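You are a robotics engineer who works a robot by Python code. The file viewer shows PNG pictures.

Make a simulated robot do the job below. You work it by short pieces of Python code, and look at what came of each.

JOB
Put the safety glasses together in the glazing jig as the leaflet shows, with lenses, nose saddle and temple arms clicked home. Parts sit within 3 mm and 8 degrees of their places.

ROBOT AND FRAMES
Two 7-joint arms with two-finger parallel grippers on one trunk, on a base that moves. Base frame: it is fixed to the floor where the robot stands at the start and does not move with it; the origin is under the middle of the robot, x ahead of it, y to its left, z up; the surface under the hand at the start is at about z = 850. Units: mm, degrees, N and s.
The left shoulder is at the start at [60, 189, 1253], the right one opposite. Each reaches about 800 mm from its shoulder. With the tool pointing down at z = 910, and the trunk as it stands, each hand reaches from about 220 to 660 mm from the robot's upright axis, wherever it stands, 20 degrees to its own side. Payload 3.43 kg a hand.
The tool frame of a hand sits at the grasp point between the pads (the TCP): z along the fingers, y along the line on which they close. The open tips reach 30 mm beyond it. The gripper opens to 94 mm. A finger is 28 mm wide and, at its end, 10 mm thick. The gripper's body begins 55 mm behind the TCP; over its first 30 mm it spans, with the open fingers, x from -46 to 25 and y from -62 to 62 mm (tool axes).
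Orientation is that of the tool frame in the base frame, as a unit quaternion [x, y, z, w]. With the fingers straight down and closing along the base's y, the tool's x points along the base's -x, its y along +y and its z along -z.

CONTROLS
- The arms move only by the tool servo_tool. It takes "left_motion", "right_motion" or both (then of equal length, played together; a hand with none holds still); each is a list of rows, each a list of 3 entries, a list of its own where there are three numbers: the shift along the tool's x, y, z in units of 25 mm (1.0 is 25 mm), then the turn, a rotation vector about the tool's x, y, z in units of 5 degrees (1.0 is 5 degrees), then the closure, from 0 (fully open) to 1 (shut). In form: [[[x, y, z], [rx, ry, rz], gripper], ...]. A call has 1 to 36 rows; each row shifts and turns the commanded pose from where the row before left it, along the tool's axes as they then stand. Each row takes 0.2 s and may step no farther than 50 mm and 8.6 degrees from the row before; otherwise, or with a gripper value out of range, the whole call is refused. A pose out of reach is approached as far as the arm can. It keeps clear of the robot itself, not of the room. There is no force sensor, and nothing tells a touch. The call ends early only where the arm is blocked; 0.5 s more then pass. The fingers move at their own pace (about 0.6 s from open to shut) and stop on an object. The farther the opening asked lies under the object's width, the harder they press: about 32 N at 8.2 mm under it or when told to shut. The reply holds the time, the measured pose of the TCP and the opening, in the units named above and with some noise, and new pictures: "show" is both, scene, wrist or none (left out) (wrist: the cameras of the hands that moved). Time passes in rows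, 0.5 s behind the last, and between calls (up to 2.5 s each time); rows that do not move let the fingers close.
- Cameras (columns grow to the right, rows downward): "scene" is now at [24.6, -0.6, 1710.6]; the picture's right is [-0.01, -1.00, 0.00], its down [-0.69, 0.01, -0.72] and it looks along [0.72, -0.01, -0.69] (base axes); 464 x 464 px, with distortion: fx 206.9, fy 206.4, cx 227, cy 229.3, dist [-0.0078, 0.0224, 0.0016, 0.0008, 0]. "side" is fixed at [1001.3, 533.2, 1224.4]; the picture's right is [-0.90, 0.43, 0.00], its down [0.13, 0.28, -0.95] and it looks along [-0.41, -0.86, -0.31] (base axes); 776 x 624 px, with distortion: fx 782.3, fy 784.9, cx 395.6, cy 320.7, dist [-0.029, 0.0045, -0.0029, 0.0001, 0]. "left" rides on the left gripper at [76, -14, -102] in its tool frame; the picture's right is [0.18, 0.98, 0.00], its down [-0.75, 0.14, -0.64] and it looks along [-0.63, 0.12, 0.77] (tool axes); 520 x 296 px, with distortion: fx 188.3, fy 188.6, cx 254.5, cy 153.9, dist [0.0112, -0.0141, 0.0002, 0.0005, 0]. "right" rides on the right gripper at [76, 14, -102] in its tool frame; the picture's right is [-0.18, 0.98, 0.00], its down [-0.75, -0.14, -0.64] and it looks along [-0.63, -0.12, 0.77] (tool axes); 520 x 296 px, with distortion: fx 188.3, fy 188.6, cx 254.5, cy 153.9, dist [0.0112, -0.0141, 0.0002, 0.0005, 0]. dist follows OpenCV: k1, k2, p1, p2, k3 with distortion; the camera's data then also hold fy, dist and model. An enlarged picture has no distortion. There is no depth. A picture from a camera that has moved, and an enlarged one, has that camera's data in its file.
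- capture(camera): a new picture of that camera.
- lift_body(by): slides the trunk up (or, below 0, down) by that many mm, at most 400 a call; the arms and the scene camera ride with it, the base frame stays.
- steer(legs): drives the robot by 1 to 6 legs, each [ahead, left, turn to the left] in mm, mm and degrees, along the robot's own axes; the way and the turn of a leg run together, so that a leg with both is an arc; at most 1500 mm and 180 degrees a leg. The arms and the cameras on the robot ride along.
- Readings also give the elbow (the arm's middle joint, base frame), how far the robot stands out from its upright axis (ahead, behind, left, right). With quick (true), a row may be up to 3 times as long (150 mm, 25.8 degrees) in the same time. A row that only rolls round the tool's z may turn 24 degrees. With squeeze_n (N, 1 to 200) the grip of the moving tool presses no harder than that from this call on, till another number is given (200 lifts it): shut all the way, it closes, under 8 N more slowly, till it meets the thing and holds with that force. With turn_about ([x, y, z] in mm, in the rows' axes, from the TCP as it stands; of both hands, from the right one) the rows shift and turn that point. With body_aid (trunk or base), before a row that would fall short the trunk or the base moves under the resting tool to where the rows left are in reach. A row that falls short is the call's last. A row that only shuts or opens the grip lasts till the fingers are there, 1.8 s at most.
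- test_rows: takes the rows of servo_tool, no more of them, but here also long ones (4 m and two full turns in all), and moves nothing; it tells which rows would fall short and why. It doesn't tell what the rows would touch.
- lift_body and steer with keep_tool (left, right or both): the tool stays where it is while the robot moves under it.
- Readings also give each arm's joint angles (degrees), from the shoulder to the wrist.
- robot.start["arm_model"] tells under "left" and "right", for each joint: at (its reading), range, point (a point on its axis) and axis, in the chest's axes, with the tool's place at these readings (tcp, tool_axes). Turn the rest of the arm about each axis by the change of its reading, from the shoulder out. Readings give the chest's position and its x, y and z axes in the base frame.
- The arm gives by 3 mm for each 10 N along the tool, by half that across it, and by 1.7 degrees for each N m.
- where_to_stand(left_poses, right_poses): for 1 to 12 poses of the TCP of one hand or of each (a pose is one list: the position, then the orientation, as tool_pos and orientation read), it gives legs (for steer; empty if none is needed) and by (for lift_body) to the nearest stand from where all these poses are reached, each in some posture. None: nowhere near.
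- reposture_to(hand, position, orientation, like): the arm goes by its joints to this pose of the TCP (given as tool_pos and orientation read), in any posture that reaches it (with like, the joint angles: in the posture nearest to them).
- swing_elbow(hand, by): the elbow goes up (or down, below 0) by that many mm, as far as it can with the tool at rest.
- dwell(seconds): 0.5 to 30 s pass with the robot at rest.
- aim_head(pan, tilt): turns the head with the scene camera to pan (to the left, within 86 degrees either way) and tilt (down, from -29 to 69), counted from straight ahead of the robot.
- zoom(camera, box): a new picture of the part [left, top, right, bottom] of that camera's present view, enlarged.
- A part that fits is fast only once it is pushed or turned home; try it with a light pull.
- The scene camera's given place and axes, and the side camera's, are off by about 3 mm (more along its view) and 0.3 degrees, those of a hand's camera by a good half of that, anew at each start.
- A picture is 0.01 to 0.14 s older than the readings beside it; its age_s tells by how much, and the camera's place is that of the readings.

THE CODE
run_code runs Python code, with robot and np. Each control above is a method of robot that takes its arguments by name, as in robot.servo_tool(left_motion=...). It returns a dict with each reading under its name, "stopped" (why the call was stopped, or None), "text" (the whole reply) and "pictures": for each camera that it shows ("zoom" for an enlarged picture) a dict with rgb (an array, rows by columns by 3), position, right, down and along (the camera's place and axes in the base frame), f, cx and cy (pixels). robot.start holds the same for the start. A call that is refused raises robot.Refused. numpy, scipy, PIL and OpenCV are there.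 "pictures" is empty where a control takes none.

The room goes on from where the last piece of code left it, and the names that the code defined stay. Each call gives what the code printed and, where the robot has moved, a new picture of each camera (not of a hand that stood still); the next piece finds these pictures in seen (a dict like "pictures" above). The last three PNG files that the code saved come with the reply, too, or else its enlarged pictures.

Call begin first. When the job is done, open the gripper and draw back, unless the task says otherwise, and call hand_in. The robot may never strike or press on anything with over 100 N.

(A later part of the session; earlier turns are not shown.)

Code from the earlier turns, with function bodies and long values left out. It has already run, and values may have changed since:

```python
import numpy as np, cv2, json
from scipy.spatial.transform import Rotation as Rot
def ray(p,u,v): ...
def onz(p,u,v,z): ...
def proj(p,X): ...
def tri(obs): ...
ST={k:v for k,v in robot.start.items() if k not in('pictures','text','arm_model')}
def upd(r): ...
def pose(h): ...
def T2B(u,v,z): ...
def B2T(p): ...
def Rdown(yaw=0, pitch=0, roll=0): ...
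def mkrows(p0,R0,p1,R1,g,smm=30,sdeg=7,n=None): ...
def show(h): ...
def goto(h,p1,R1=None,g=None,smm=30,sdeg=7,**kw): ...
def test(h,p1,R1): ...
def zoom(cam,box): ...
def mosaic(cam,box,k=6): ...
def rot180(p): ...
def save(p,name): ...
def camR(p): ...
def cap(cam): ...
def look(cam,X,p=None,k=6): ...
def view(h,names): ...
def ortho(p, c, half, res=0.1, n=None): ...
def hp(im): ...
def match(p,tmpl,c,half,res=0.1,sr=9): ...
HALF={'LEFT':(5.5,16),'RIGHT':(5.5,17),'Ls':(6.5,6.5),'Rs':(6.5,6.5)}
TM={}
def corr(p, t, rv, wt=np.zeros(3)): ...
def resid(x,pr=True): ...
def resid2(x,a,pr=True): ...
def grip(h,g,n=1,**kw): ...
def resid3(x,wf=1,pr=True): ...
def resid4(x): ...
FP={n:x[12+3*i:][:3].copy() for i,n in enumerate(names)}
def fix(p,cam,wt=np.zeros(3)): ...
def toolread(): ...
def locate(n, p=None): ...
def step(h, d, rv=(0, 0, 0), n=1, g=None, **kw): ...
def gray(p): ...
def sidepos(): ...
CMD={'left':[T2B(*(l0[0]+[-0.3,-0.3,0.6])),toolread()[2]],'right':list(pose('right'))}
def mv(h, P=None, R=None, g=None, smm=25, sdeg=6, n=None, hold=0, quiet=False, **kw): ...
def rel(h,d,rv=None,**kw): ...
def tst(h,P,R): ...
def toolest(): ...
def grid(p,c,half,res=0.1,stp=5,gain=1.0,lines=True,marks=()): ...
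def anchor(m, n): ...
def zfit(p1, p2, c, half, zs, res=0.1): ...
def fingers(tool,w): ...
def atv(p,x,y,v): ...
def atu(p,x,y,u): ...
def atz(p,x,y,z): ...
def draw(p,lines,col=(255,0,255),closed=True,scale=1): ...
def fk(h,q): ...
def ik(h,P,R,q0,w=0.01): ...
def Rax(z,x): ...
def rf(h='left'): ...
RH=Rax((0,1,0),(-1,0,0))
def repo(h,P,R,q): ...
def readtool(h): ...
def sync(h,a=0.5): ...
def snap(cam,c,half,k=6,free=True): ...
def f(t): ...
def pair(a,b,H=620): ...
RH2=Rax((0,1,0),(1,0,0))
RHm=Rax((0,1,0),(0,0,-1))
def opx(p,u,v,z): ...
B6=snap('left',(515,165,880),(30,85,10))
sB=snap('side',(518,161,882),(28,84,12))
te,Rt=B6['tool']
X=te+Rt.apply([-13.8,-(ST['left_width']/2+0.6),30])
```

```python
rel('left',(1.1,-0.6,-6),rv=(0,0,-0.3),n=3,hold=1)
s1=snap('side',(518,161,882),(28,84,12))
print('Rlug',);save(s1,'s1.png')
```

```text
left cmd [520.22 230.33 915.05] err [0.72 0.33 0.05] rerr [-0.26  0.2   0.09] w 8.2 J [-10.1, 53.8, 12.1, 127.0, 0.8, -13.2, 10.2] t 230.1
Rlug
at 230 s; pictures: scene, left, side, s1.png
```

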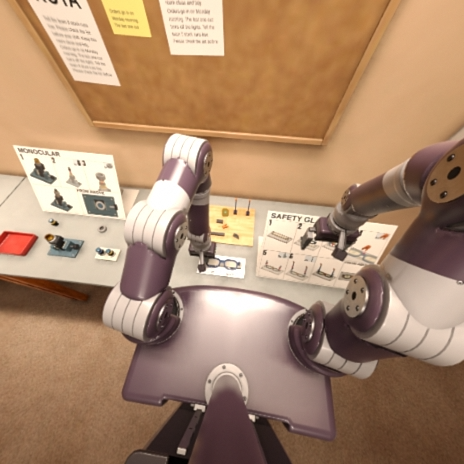

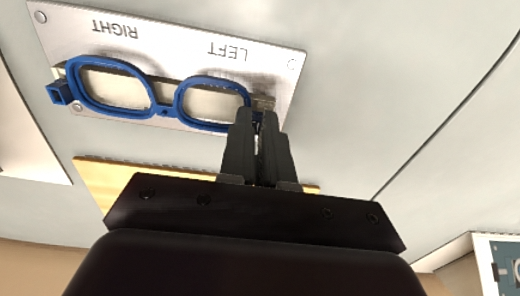

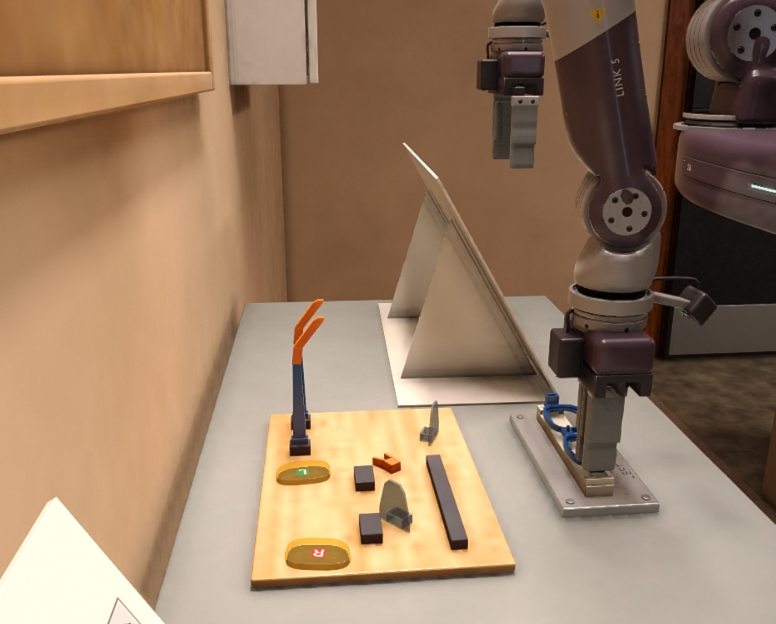

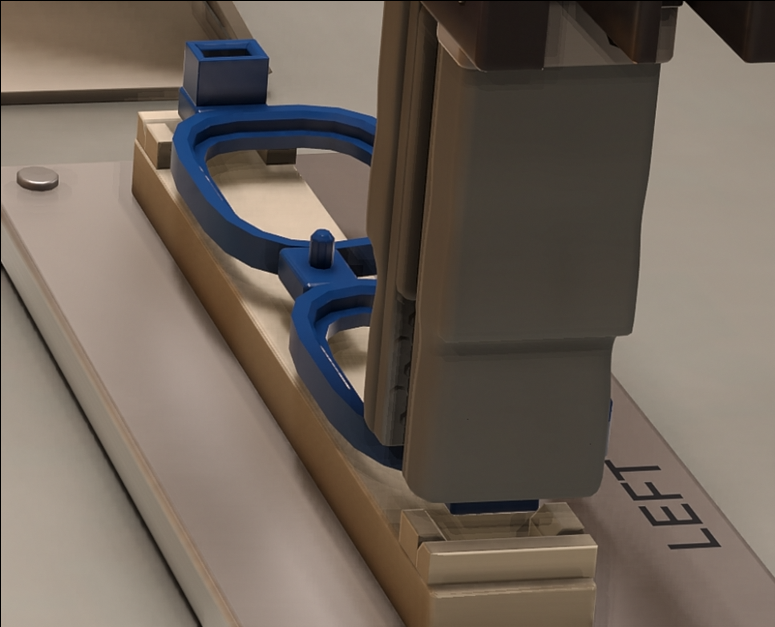

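```python
a=(atv(s1,198,59,95.5)+atv(s1,269,56,95.5))/2;b=(atv(s1,451,514,235.5)+atv(s1,539,511,235.5))/2;print(a,b)
if abs(a[0]-520.4)<1.2 and abs(b[0]-518.3)<1.2:
    rel('left',(0,0,-6.3),n=5,hold=1)
s2=snap('side',(518,161,882),(28,84,12));save(s2,'s1.png')
```

```text
[520.86  95.5  894.53] [518.95 235.5  879.29]
left cmd [520.22 230.33 908.75] err [ 1.63 -0.4   2.45] rerr [-0.35  0.07  0.09] w 8.2 J [-10.0, 54.6, 12.4, 126.4, -0.2, -13.8, 11.1] t 231.4
at 231 s; pictures: scene, left, side, s1.png
```

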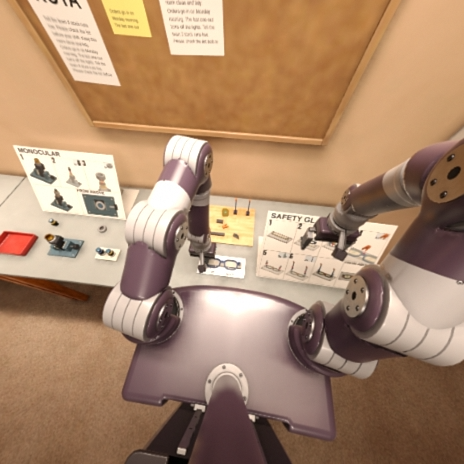

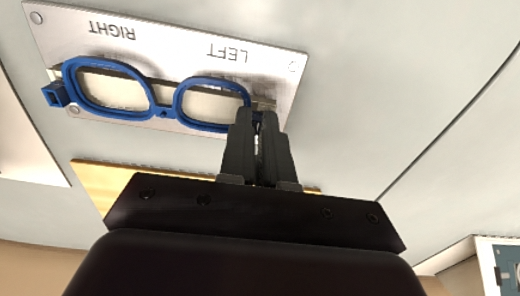

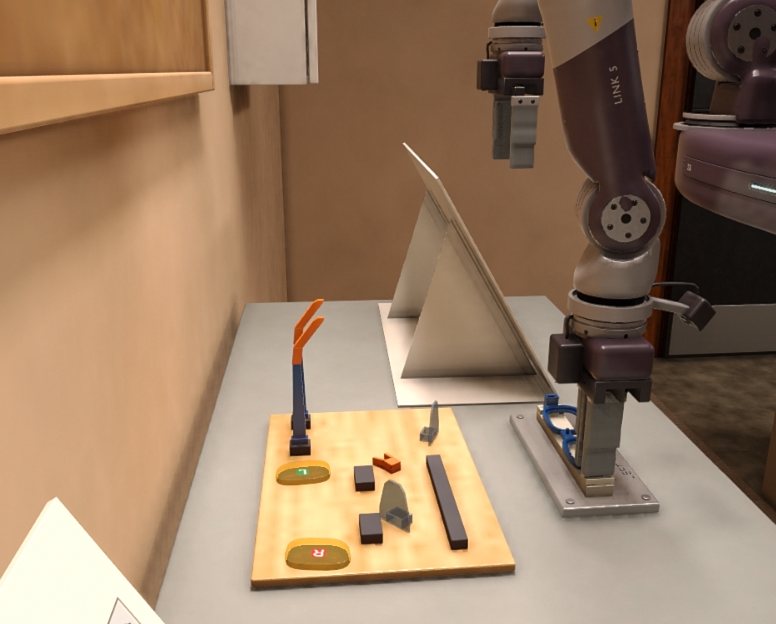

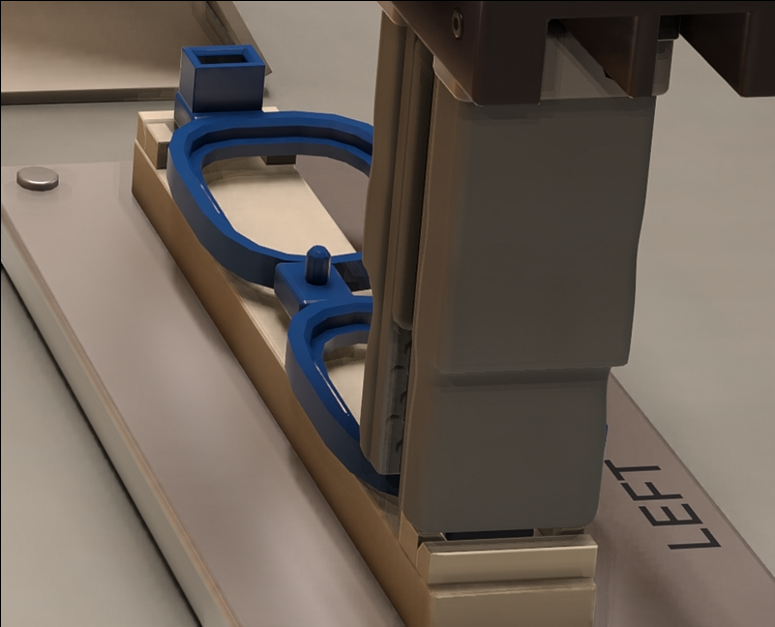

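```python
B7=snap('left',(515,160,878),(30,88,10),free=False);anchor(B7,'LEFT')
save(grid(B7,(515,160,877),(26,86),0.108),'w1.png')
z=look('scene',T2B(520,95,880));z2=look('right',T2B(520,90,880))
save(cv2.resize(z['rgb'][130:330,130:330],None,fx=3,fy=3,interpolation=cv2.INTER_CUBIC),'h1.png');save(cv2.resize(z2['rgb'],None,fx=2,fy=2,interpolation=cv2.INTER_CUBIC),'s1.png')
```

```text
anchor LEFT [-1.29 -0.21 -0.  ] 0.95
at 231 s; pictures: w1.png, h1.png, s1.png
```

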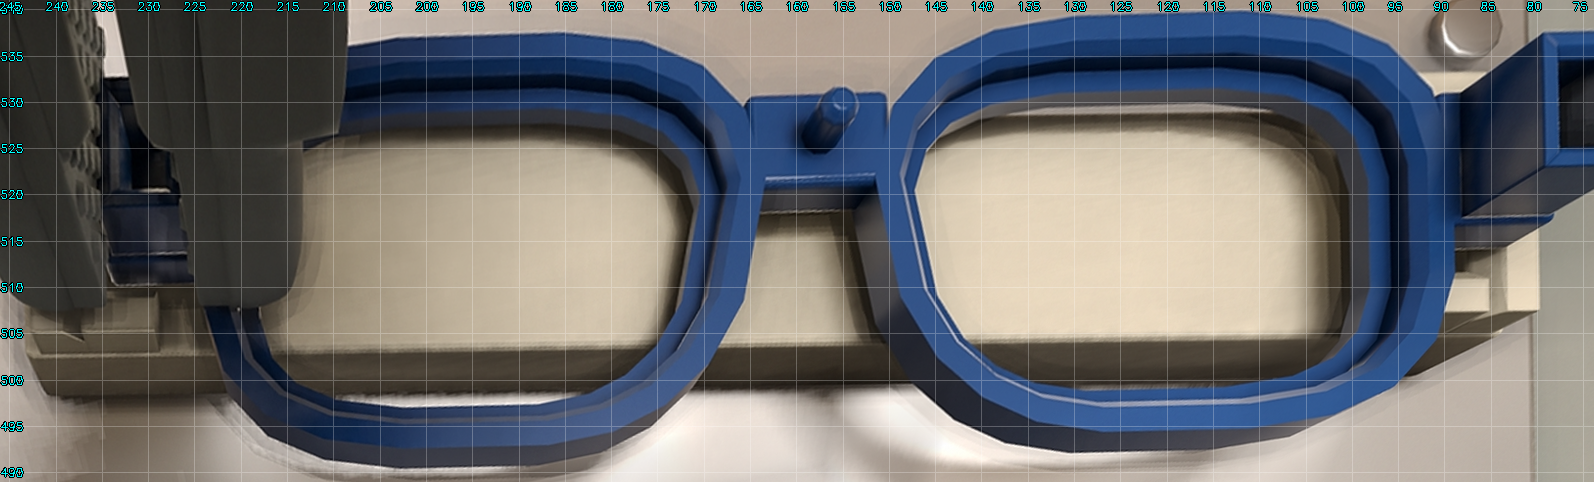

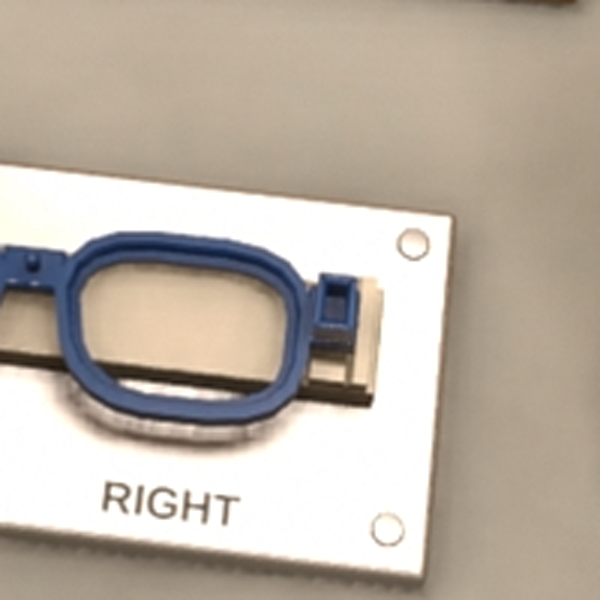

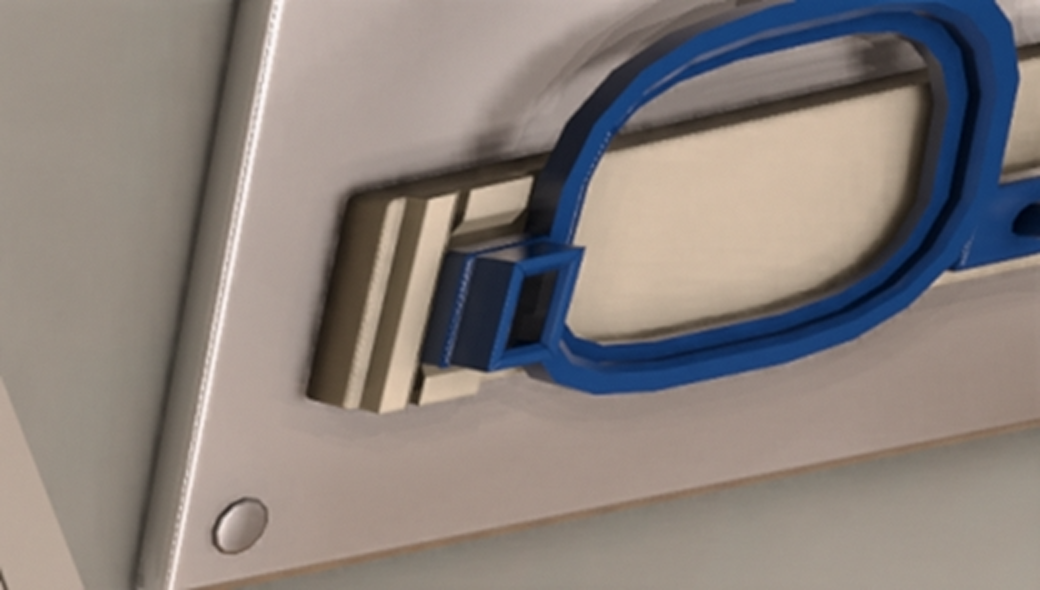

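```python
rel('left',(-0.9,1.7,2.5),n=2,hold=1)
s1=snap('side',(518,161,882),(28,84,12));z1=look('right',T2B(520,90,880))
rel('left',(0,0,-2.8),n=3,hold=1)
s2=snap('side',(518,161,882),(28,84,12));z2=look('right',T2B(520,90,880))
save(pair(s1,s2),'s1.png');save(pair(z1,z2,440),'w1.png')
```

```text
left cmd [519.32 232.03 911.25] err [-0.44 -2.45  0.75] rerr [-0.1   0.    0.09] w 8.2 J [-10.1, 54.3, 12.5, 126.8, 0.7, -13.9, 10.3] t 232.1
left cmd [519.32 232.03 908.45] err [ 0.02 -1.96  2.35] rerr [-0.1   0.    0.09] w 8.2 J [-9.9, 54.7, 12.7, 126.6, 0.8, -14.5, 10.0] t 233.1
at 233 s; pictures: scene, side, s1.png, w1.png
```

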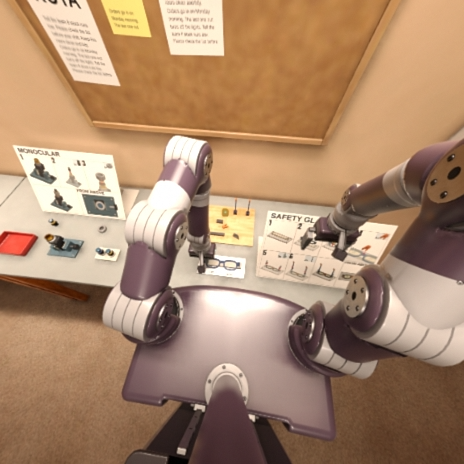

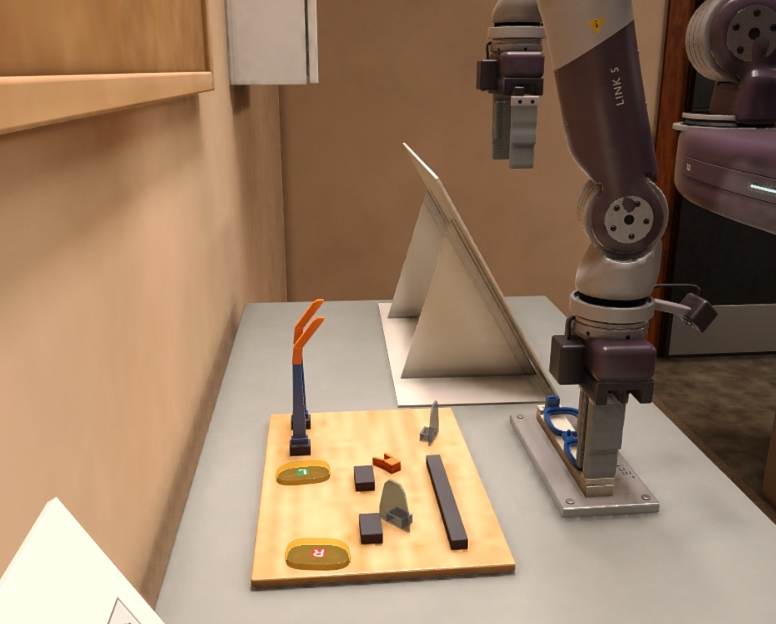

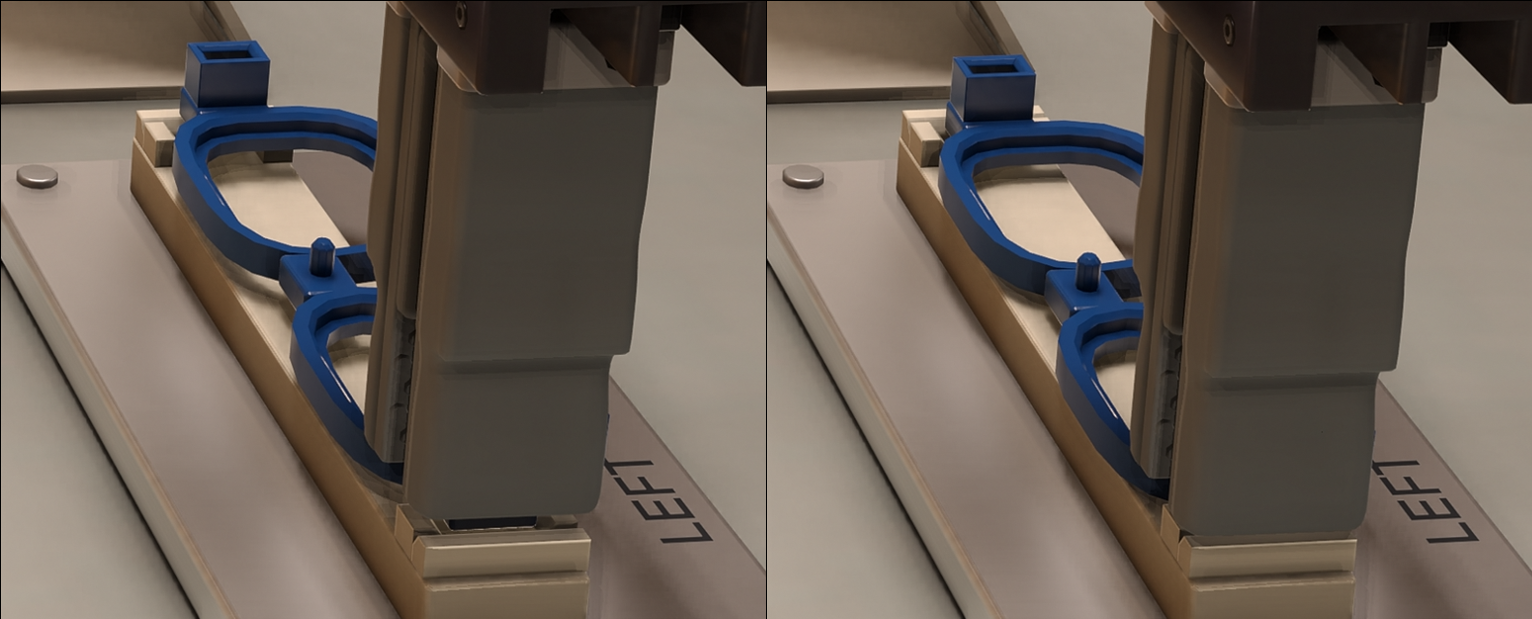

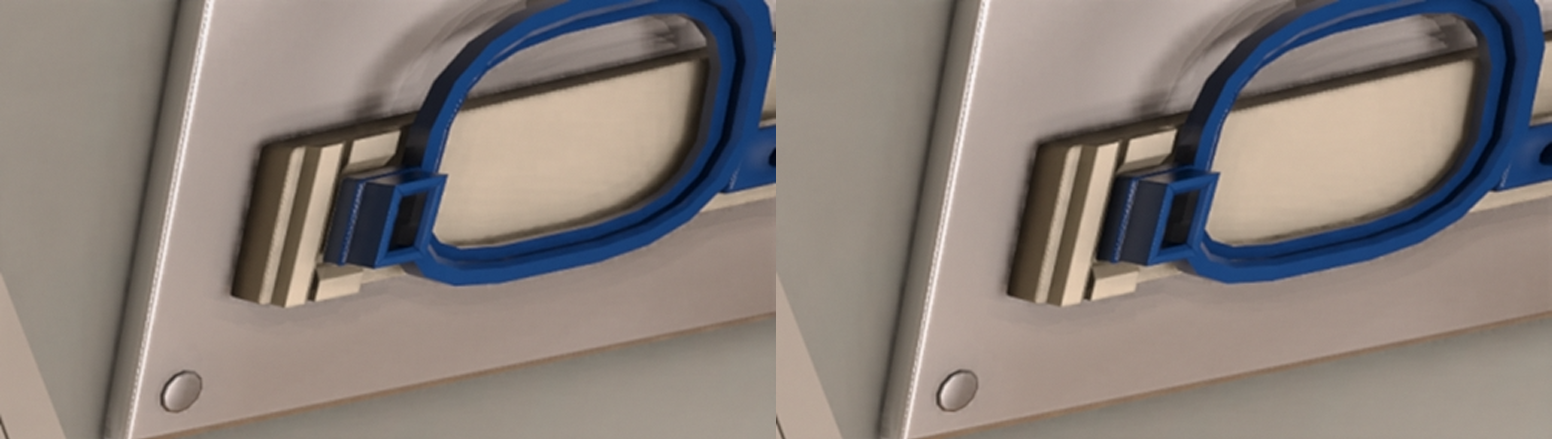

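```python
grip('left',1-14/94,3,squeeze_n=200)
rel('left',(0,0,14),n=3)
mv('left',(535,165,945),Rdown(0,0),g=0,hold=2);sync('left')
J2=snap('left',(505,160,878),(40,88,10));anchor(J2,'LEFT')
sJ=snap('side',(518,161,882),(28,84,12));save(sJ,'s1.png')
save(grid(J2,(515,160,878),(26,86),0.108),'w1.png')
```

```text
left cmd [519.32 232.03 922.45] err [-0.09 -1.37  0.95] rerr [-0.1   0.    0.09] w 14.6 J [-9.8, 52.0, 12.4, 128.4, 0.9, -13.3, 9.8] t 235.0
left cmd [535. 165. 945.] err [-0.71 -1.59  4.  ] rerr [-0.02  0.11  0.13] w 93.5 J [-22.1, 49.0, 8.6, 125.3, -3.2, -2.9, 25.7] t 236.3
sync left [-0.93 -1.76  3.17] [-0.11  0.15  0.12]
anchor LEFT [-0.08  0.9  -0.  ] 0.95
at 236 s; pictures: scene, left, side, s1.png, w1.png
```

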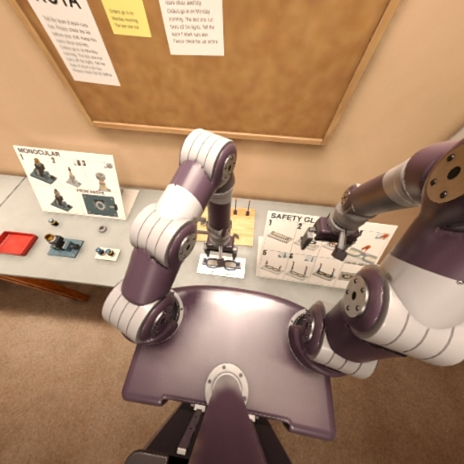

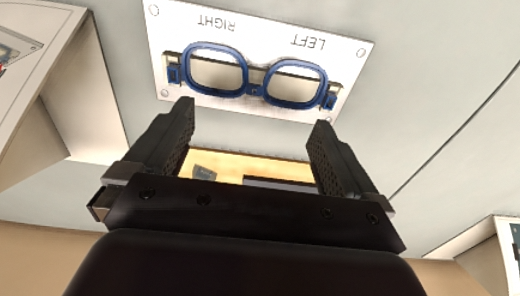

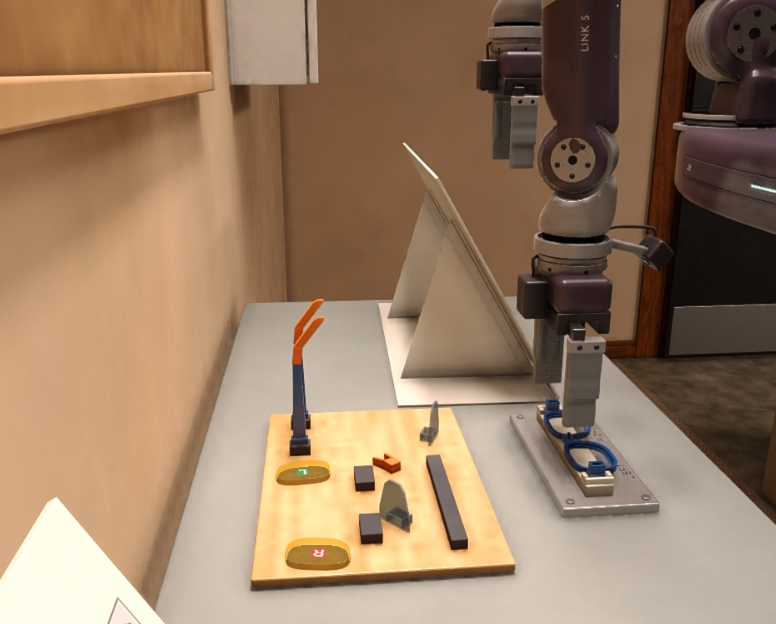

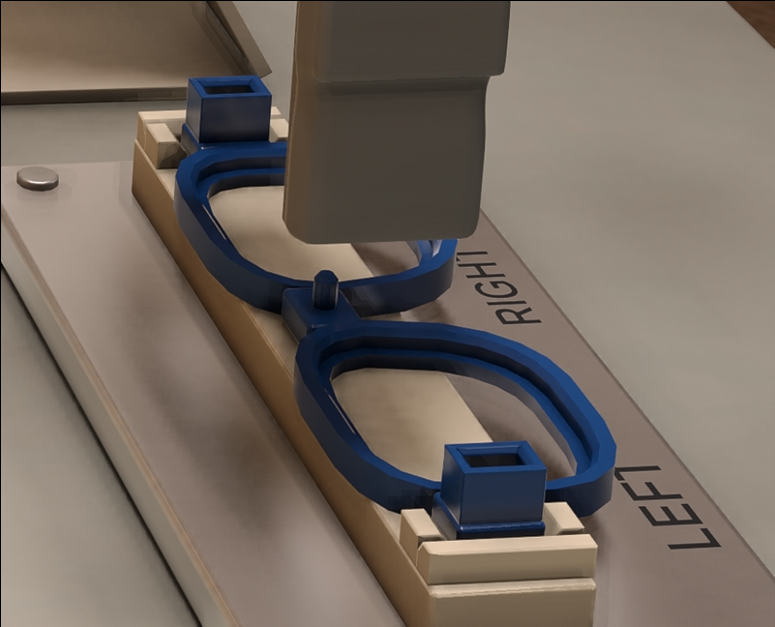

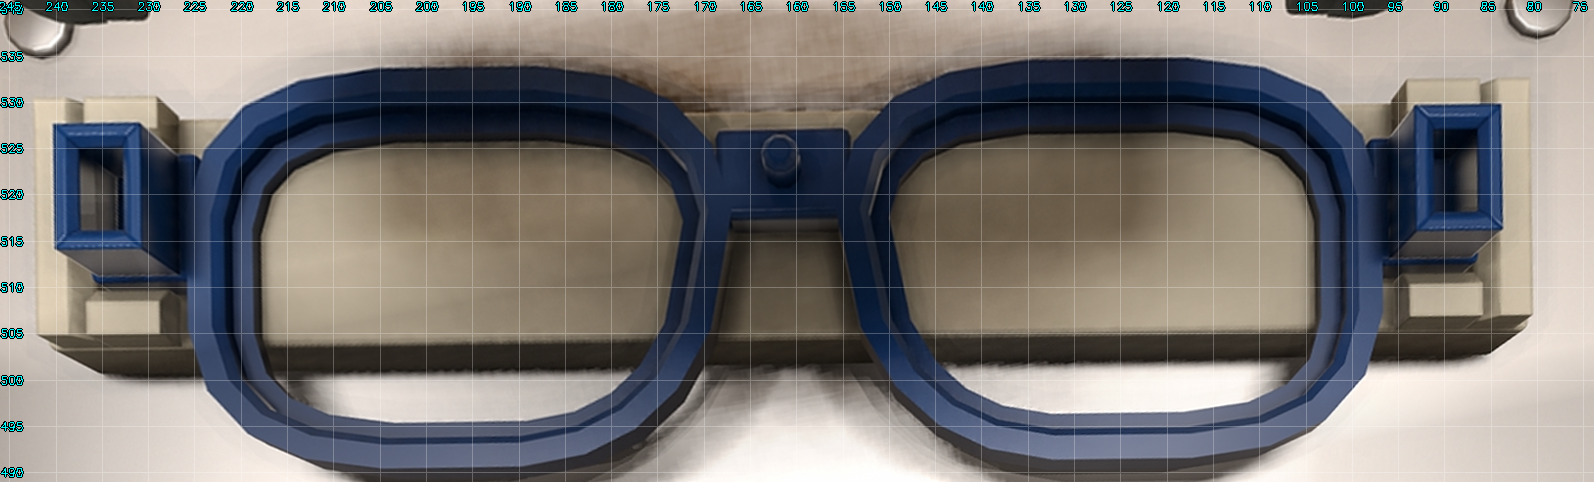

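```python
print(atv(sJ,202,94,96.5),atv(sJ,272,91,96.5),atv(sJ,461,474,236),atv(sJ,547,470,236),atv(sJ,326,272,161.8))
def go(h,P,R=None,a=0.6,**kw):
    r=mv(h,P,R,quiet=True,**kw);p,tc,Rt,tm=readtool(h);Pc,Rc=CMD[h]
    d=tm-Pc;rv=(Rt*Rc.inv()).as_rotvec();CMD[h]=[Pc+a*d,Rot.from_rotvec(a*rv)*Rc]
    print(h,'to',B2T(Pc),'err',B2T(d),'rerr',B2T(np.degrees(rv)),'w',ST[h+'_width'],'J',ST[h+'_joint angles'],'t',ST['time']);return r
go('left',(600,250,965),Rdown(0,0))
sJ0=snap('side',(518,161,882),(28,84,12))
go('left',(769.6,314.8,960),Rdown(-6.4,0),g=1-46/94)
go('left',(769.6,314.8,906),smm=15,hold=1,a=0.4)
L1=snap('left',(770,314,864),(32,36,6));te,Rt=L1['tool'];print(B2T(te))
sL=snap('side',(770,314,870),(32,30,14))
print(match(L1,TM['Rs'],B2T(FP['Rs']),HALF['Rs'],sr=4),B2T(FP['Rs']))
save(pair(grid(L1,(770,314,864.5),(31,36),0.1,marks=fingers((te,Rt),ST['left_width'])),sL),'w1.png')
```

```text
[526.53  96.5  888.05] [513.66  96.5  888.14] [524.97 236.   886.39] [511.59 236.   886.43] [523.24 161.8  884.18]
left to [600. 250. 965.] err [ 1.63  0.06 -0.97] rerr [-0.15  0.2   0.14] w 93.5 J [-4.0, 50.9, 1.9, 119.9, 1.2, 7.3, 3.2] t 238.1
left to [769.6 314.8 960. ] err [-1.02  1.7  -0.02] rerr [-0.3   0.21 -0.34] w 46.0 J [4.9, 72.2, -8.8, 77.5, 0.5, 39.0, -11.7] t 240.1
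left to [769.6 314.8 906. ] err [ 0.42 -1.   -0.34] rerr [-0.14 -0.11 -0.06] w 46.0 J [4.7, 79.9, -7.4, 70.9, 0.5, 36.4, -11.4] t 241.5
[769.92 314.04 905.74]
(array([768.64, 314.91, 864.15]), 0.9120224714279175) [769.58 314.83 864.15]
at 242 s; pictures: scene, left, side, w1.png
```

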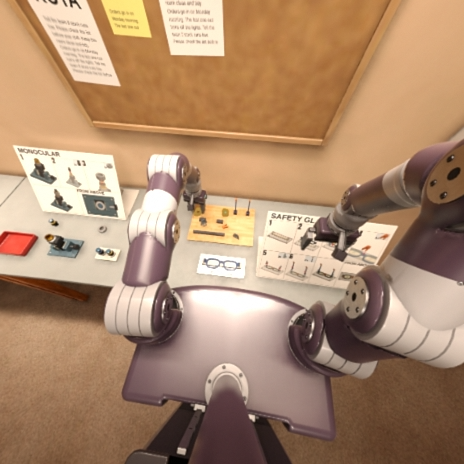

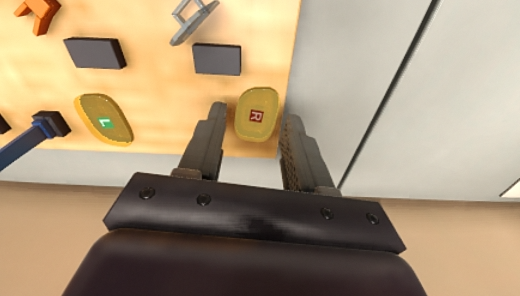

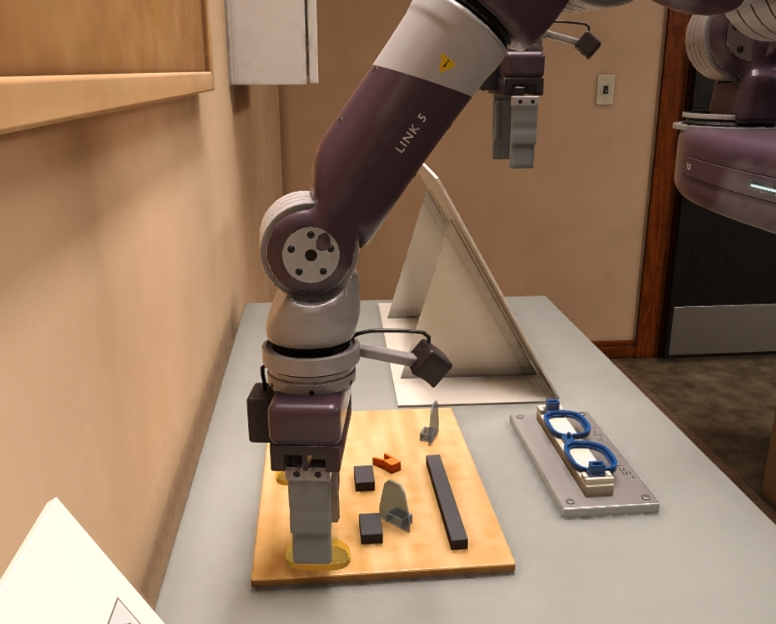

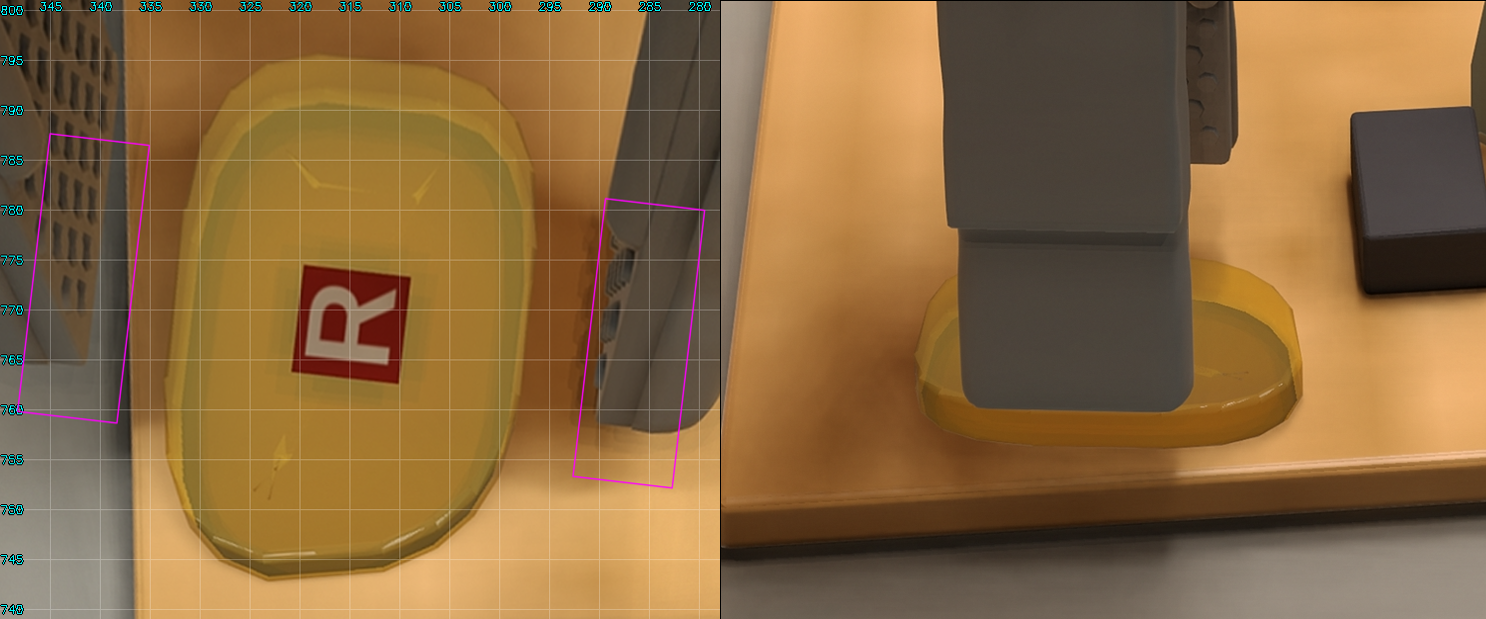

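```python
rel('left',(-0.3,0.8,-9),n=3)
go('left',B2T(CMD['left'][0])*[1,1,0]+[0,0,890.8],n=3,hold=1,a=0.0)
a0=snap('side',(770,314,866),(32,22,8))
r=grip('left',1.0,1,squeeze_n=4);upd(robot.dwell(seconds=1.5));show('left')
a1=snap('side',(770,314,866),(32,22,8))
print(ST['left_width'])
save(pair(a0,a1),'s1.png')
L1=snap('left',(770,314,864),(32,30,6));te,Rt=L1['tool'];save(grid(L1,(770,314,864.7),(31,30),0.1,marks=fingers((te,Rt),ST['left_width'])),'w1.png');print(B2T(te))
```

```text
left cmd [769.47 315.2  896.86] err [-0.54 -1.23 -0.36] rerr [-0.11 -0.13 -0.14] w 46.0 J [4.8, 81.2, -7.3, 69.7, 0.5, 36.2, -11.5] t 242.4
left to [769.47 315.2  890.8 ] err [ 0.86  0.3  -0.99] rerr [ 0.03 -0.06 -0.06] w 46.0 J [4.9, 82.4, -7.2, 68.6, 0.5, 36.1, -11.6] t 243.5
left T [770.42 316.01 891.1 ] z [-0.003, -0.004, -1.0] y [0.116, 0.993, -0.005] w 35.5 t 246.7 J [4.8, 82.5, -7.3, 68.3, 0.4, 36.7, -11.5]
35.5
[770.08 315.65 891.  ]
at 247 s; pictures: scene, left, side, s1.png, w1.png
```

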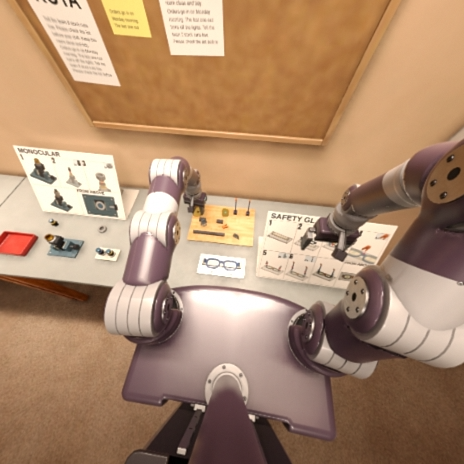

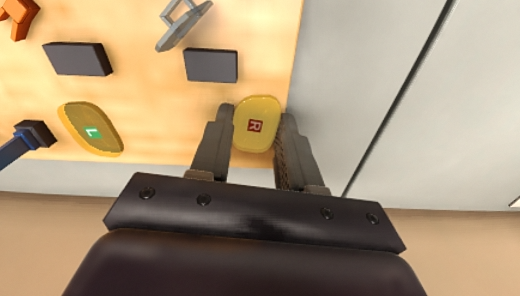

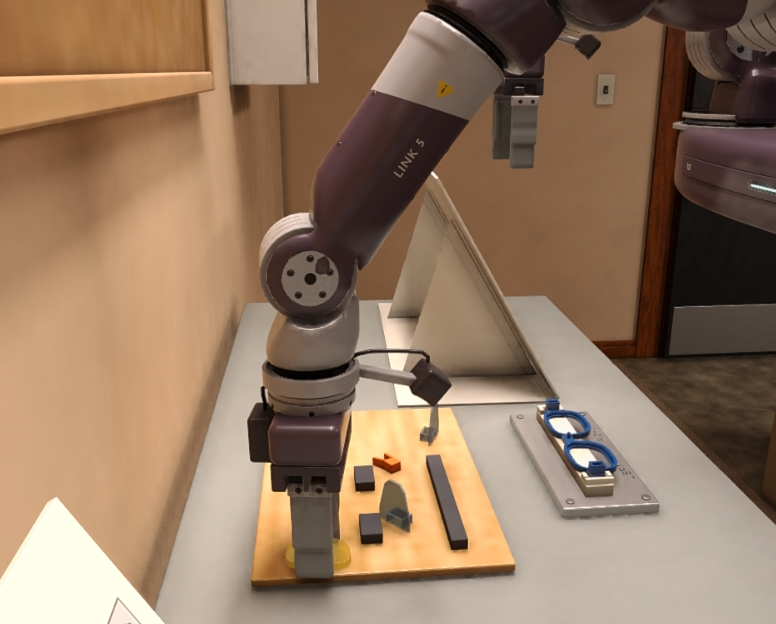

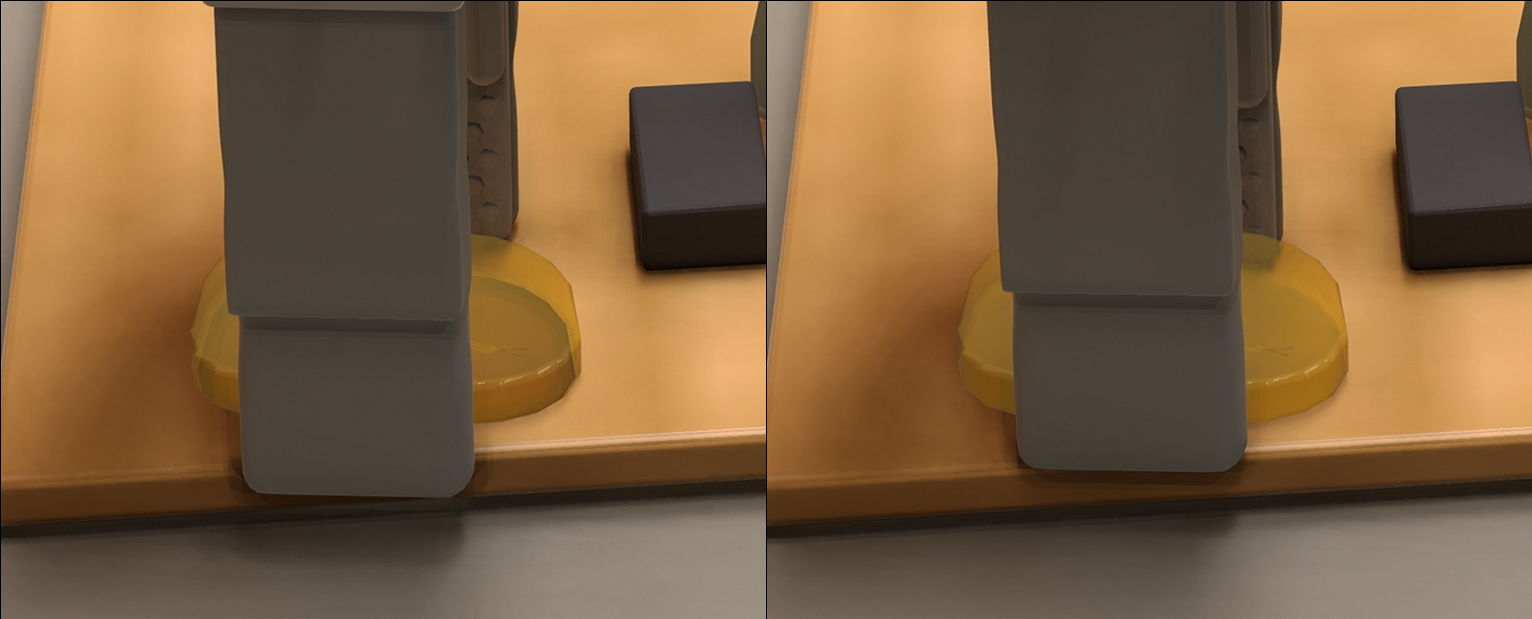

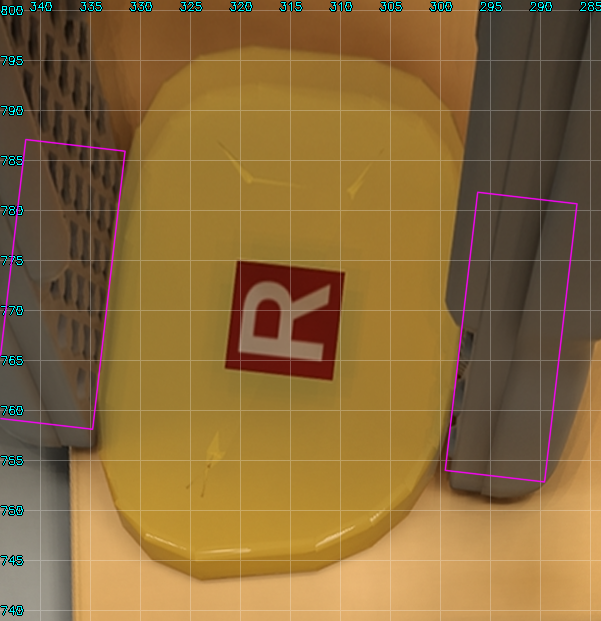

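```python
rel('left',(0,0,4),n=3)
ims=[]
def intool(m,c,half,res=0.15):
    # view of plane z_tool=c[2] in tool coordinates (x up, y right)
    te,Rt=m['tool'];xs=c[0]-half[0]+np.arange(int(2*half[0]/res)+1)*res;ys=c[1]+half[1]-np.arange(int(2*half[1]/res)+1)*res
    M=Rt.as_matrix();X=te+xs[:,None,None]*M[:,0]+ys[None,:,None]*M[:,1]+c[2]*M[:,2]-m['position']
    d=X@m['along'];return cv2.remap(m['rgb'],(X@m['right']/d*m['f']+m['cx']).astype(np.float32),(X@m['down']/d*m['f']+m['cy']).astype(np.float32),cv2.INTER_CUBIC)
WB=[212,100,299,149]
for i in range(4):
    ims.append(zoom('left',WB)['rgb']);print(ST['time'],ST['left_width'])
    if i<3:upd(robot.dwell(seconds=4))
save(np.vstack([np.hstack(ims[:2]),np.hstack(ims[2:])]),'w1.png')
print([np.abs(cv2.GaussianBlur(a,(0,0),2).astype(int)-cv2.GaussianBlur(ims[0],(0,0),2)).mean().round(2) for a in ims])
```

```text
left cmd [769.47 315.2  894.8 ] err [ 1.57 -0.02  0.9 ] rerr [-0.02  0.12 -0.03] w 35.5 J [4.8, 81.8, -7.3, 68.9, 0.4, 36.8, -11.5] t 247.6
247.6 35.5
251.6 35.5
255.6 35.5
259.6 35.5
[np.float64(0.0), np.float64(3.26), np.float64(9.36), np.float64(8.29)]
at 260 s; pictures: scene, left, side, w1.png
```

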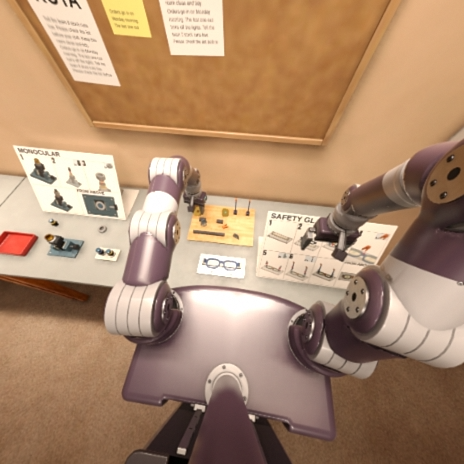

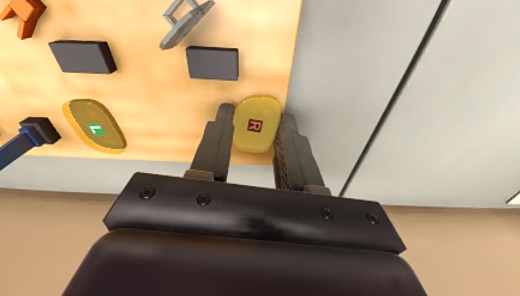

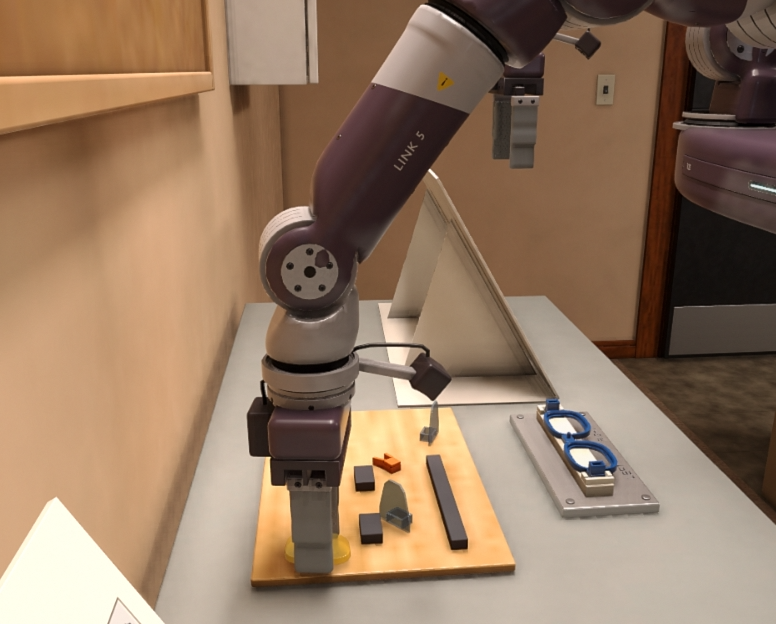

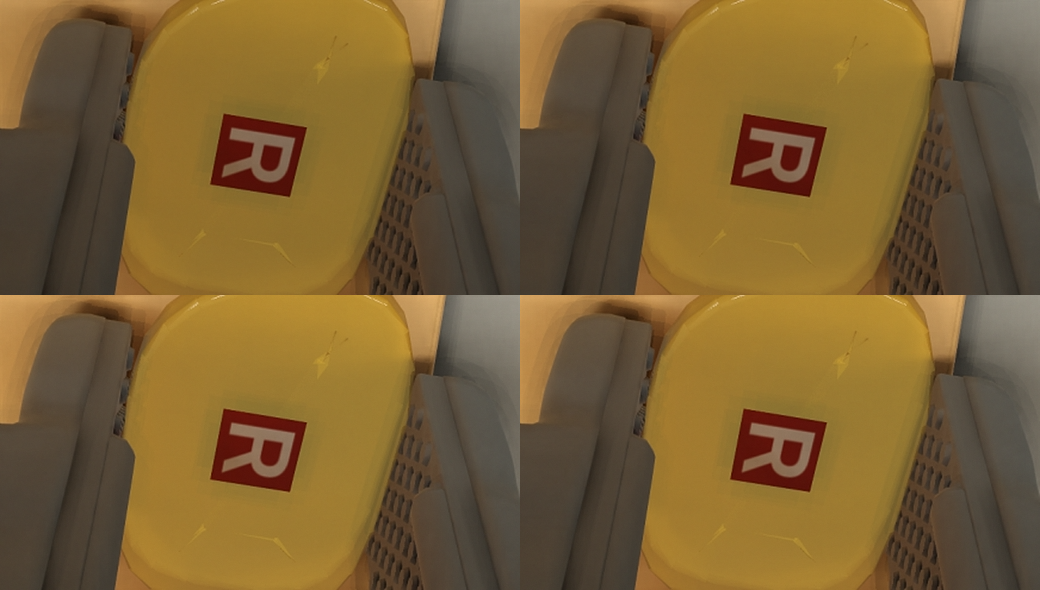

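```python
def chk(w0,tol=0.8):
    assert abs(ST['left_width']-w0)<tol,'grip changed %s'%ST['left_width']
go('left',(765,335,912),smm=8);chk(35.5)
go('left',(670,350,912),smm=10);chk(35.5)
go('left',(580,330,912),Rdown(-45,0),smm=10,sdeg=4);chk(35.5)
go('left',(560,300,930),Rdown(-89.3,0),smm=10,sdeg=4);chk(35.5)
go('left',(513.5,127,930),Rdown(-89.3,0),smm=10);chk(35.5)
go('left',(513.5,127,915),Rdown(-89.3,0),smm=5,hold=1,a=0.4);chk(35.5)
L2=snap('left',(513,135,880),(34,45,8));te,Rt=L2['tool'];print(B2T(te))
sL=snap('side',(513,127,885),(32,35,14))
zt=B2T(te)[2]-26.3
save(np.hstack([grid(L2,(513,132,878),(30,40),0.1),grid(L2,(513,132,zt),(30,40),0.1)]),'w1.png');save(sL,'s1.png')
```

```text
left to [765. 335. 912.] err [ 1.45 -0.98  0.88] rerr [-0.08  0.21 -0.1 ] w 35.5 J [7.0, 78.3, -6.9, 72.0, 0.4, 36.7, -13.7] t 260.8
left to [670. 350. 912.] err [ 0.15 -0.1   0.27] rerr [0.11 0.09 0.01] w 35.5 J [10.7, 64.0, 2.6, 96.7, 0.8, 17.0, -17.8] t 263.3
left to [580. 330. 912.] err [ 0.9  -0.17 -3.56] rerr [ 0.05 -0.05  0.35] w 35.5 J [9.9, 52.9, 16.6, 110.8, -7.6, -0.4, -46.5] t 265.8
left to [560. 300. 930.] err [-2.4   0.11  0.69] rerr [-0.08 -0.01  0.08] w 35.5 J [4.9, 38.8, 32.5, 108.8, -26.6, -0.2, -67.3] t 268.6
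left to [513.5 127.  930. ] err [-0.24 -1.13  0.99] rerr [-0.01  0.03  0.13] w 35.5 J [-30.8, 35.1, 38.4, 105.8, -6.1, 0.6, -52.0] t 272.8
left to [513.5 127.  915. ] err [ 0.71 -0.67  1.69] rerr [-0.01 -0.01  0.07] w 35.5 J [-30.5, 35.5, 43.3, 100.7, -5.3, 0.4, -53.2] t 274.3
[514.04 126.49 916.29]
at 274 s; pictures: scene, left, side, w1.png, s1.png
```

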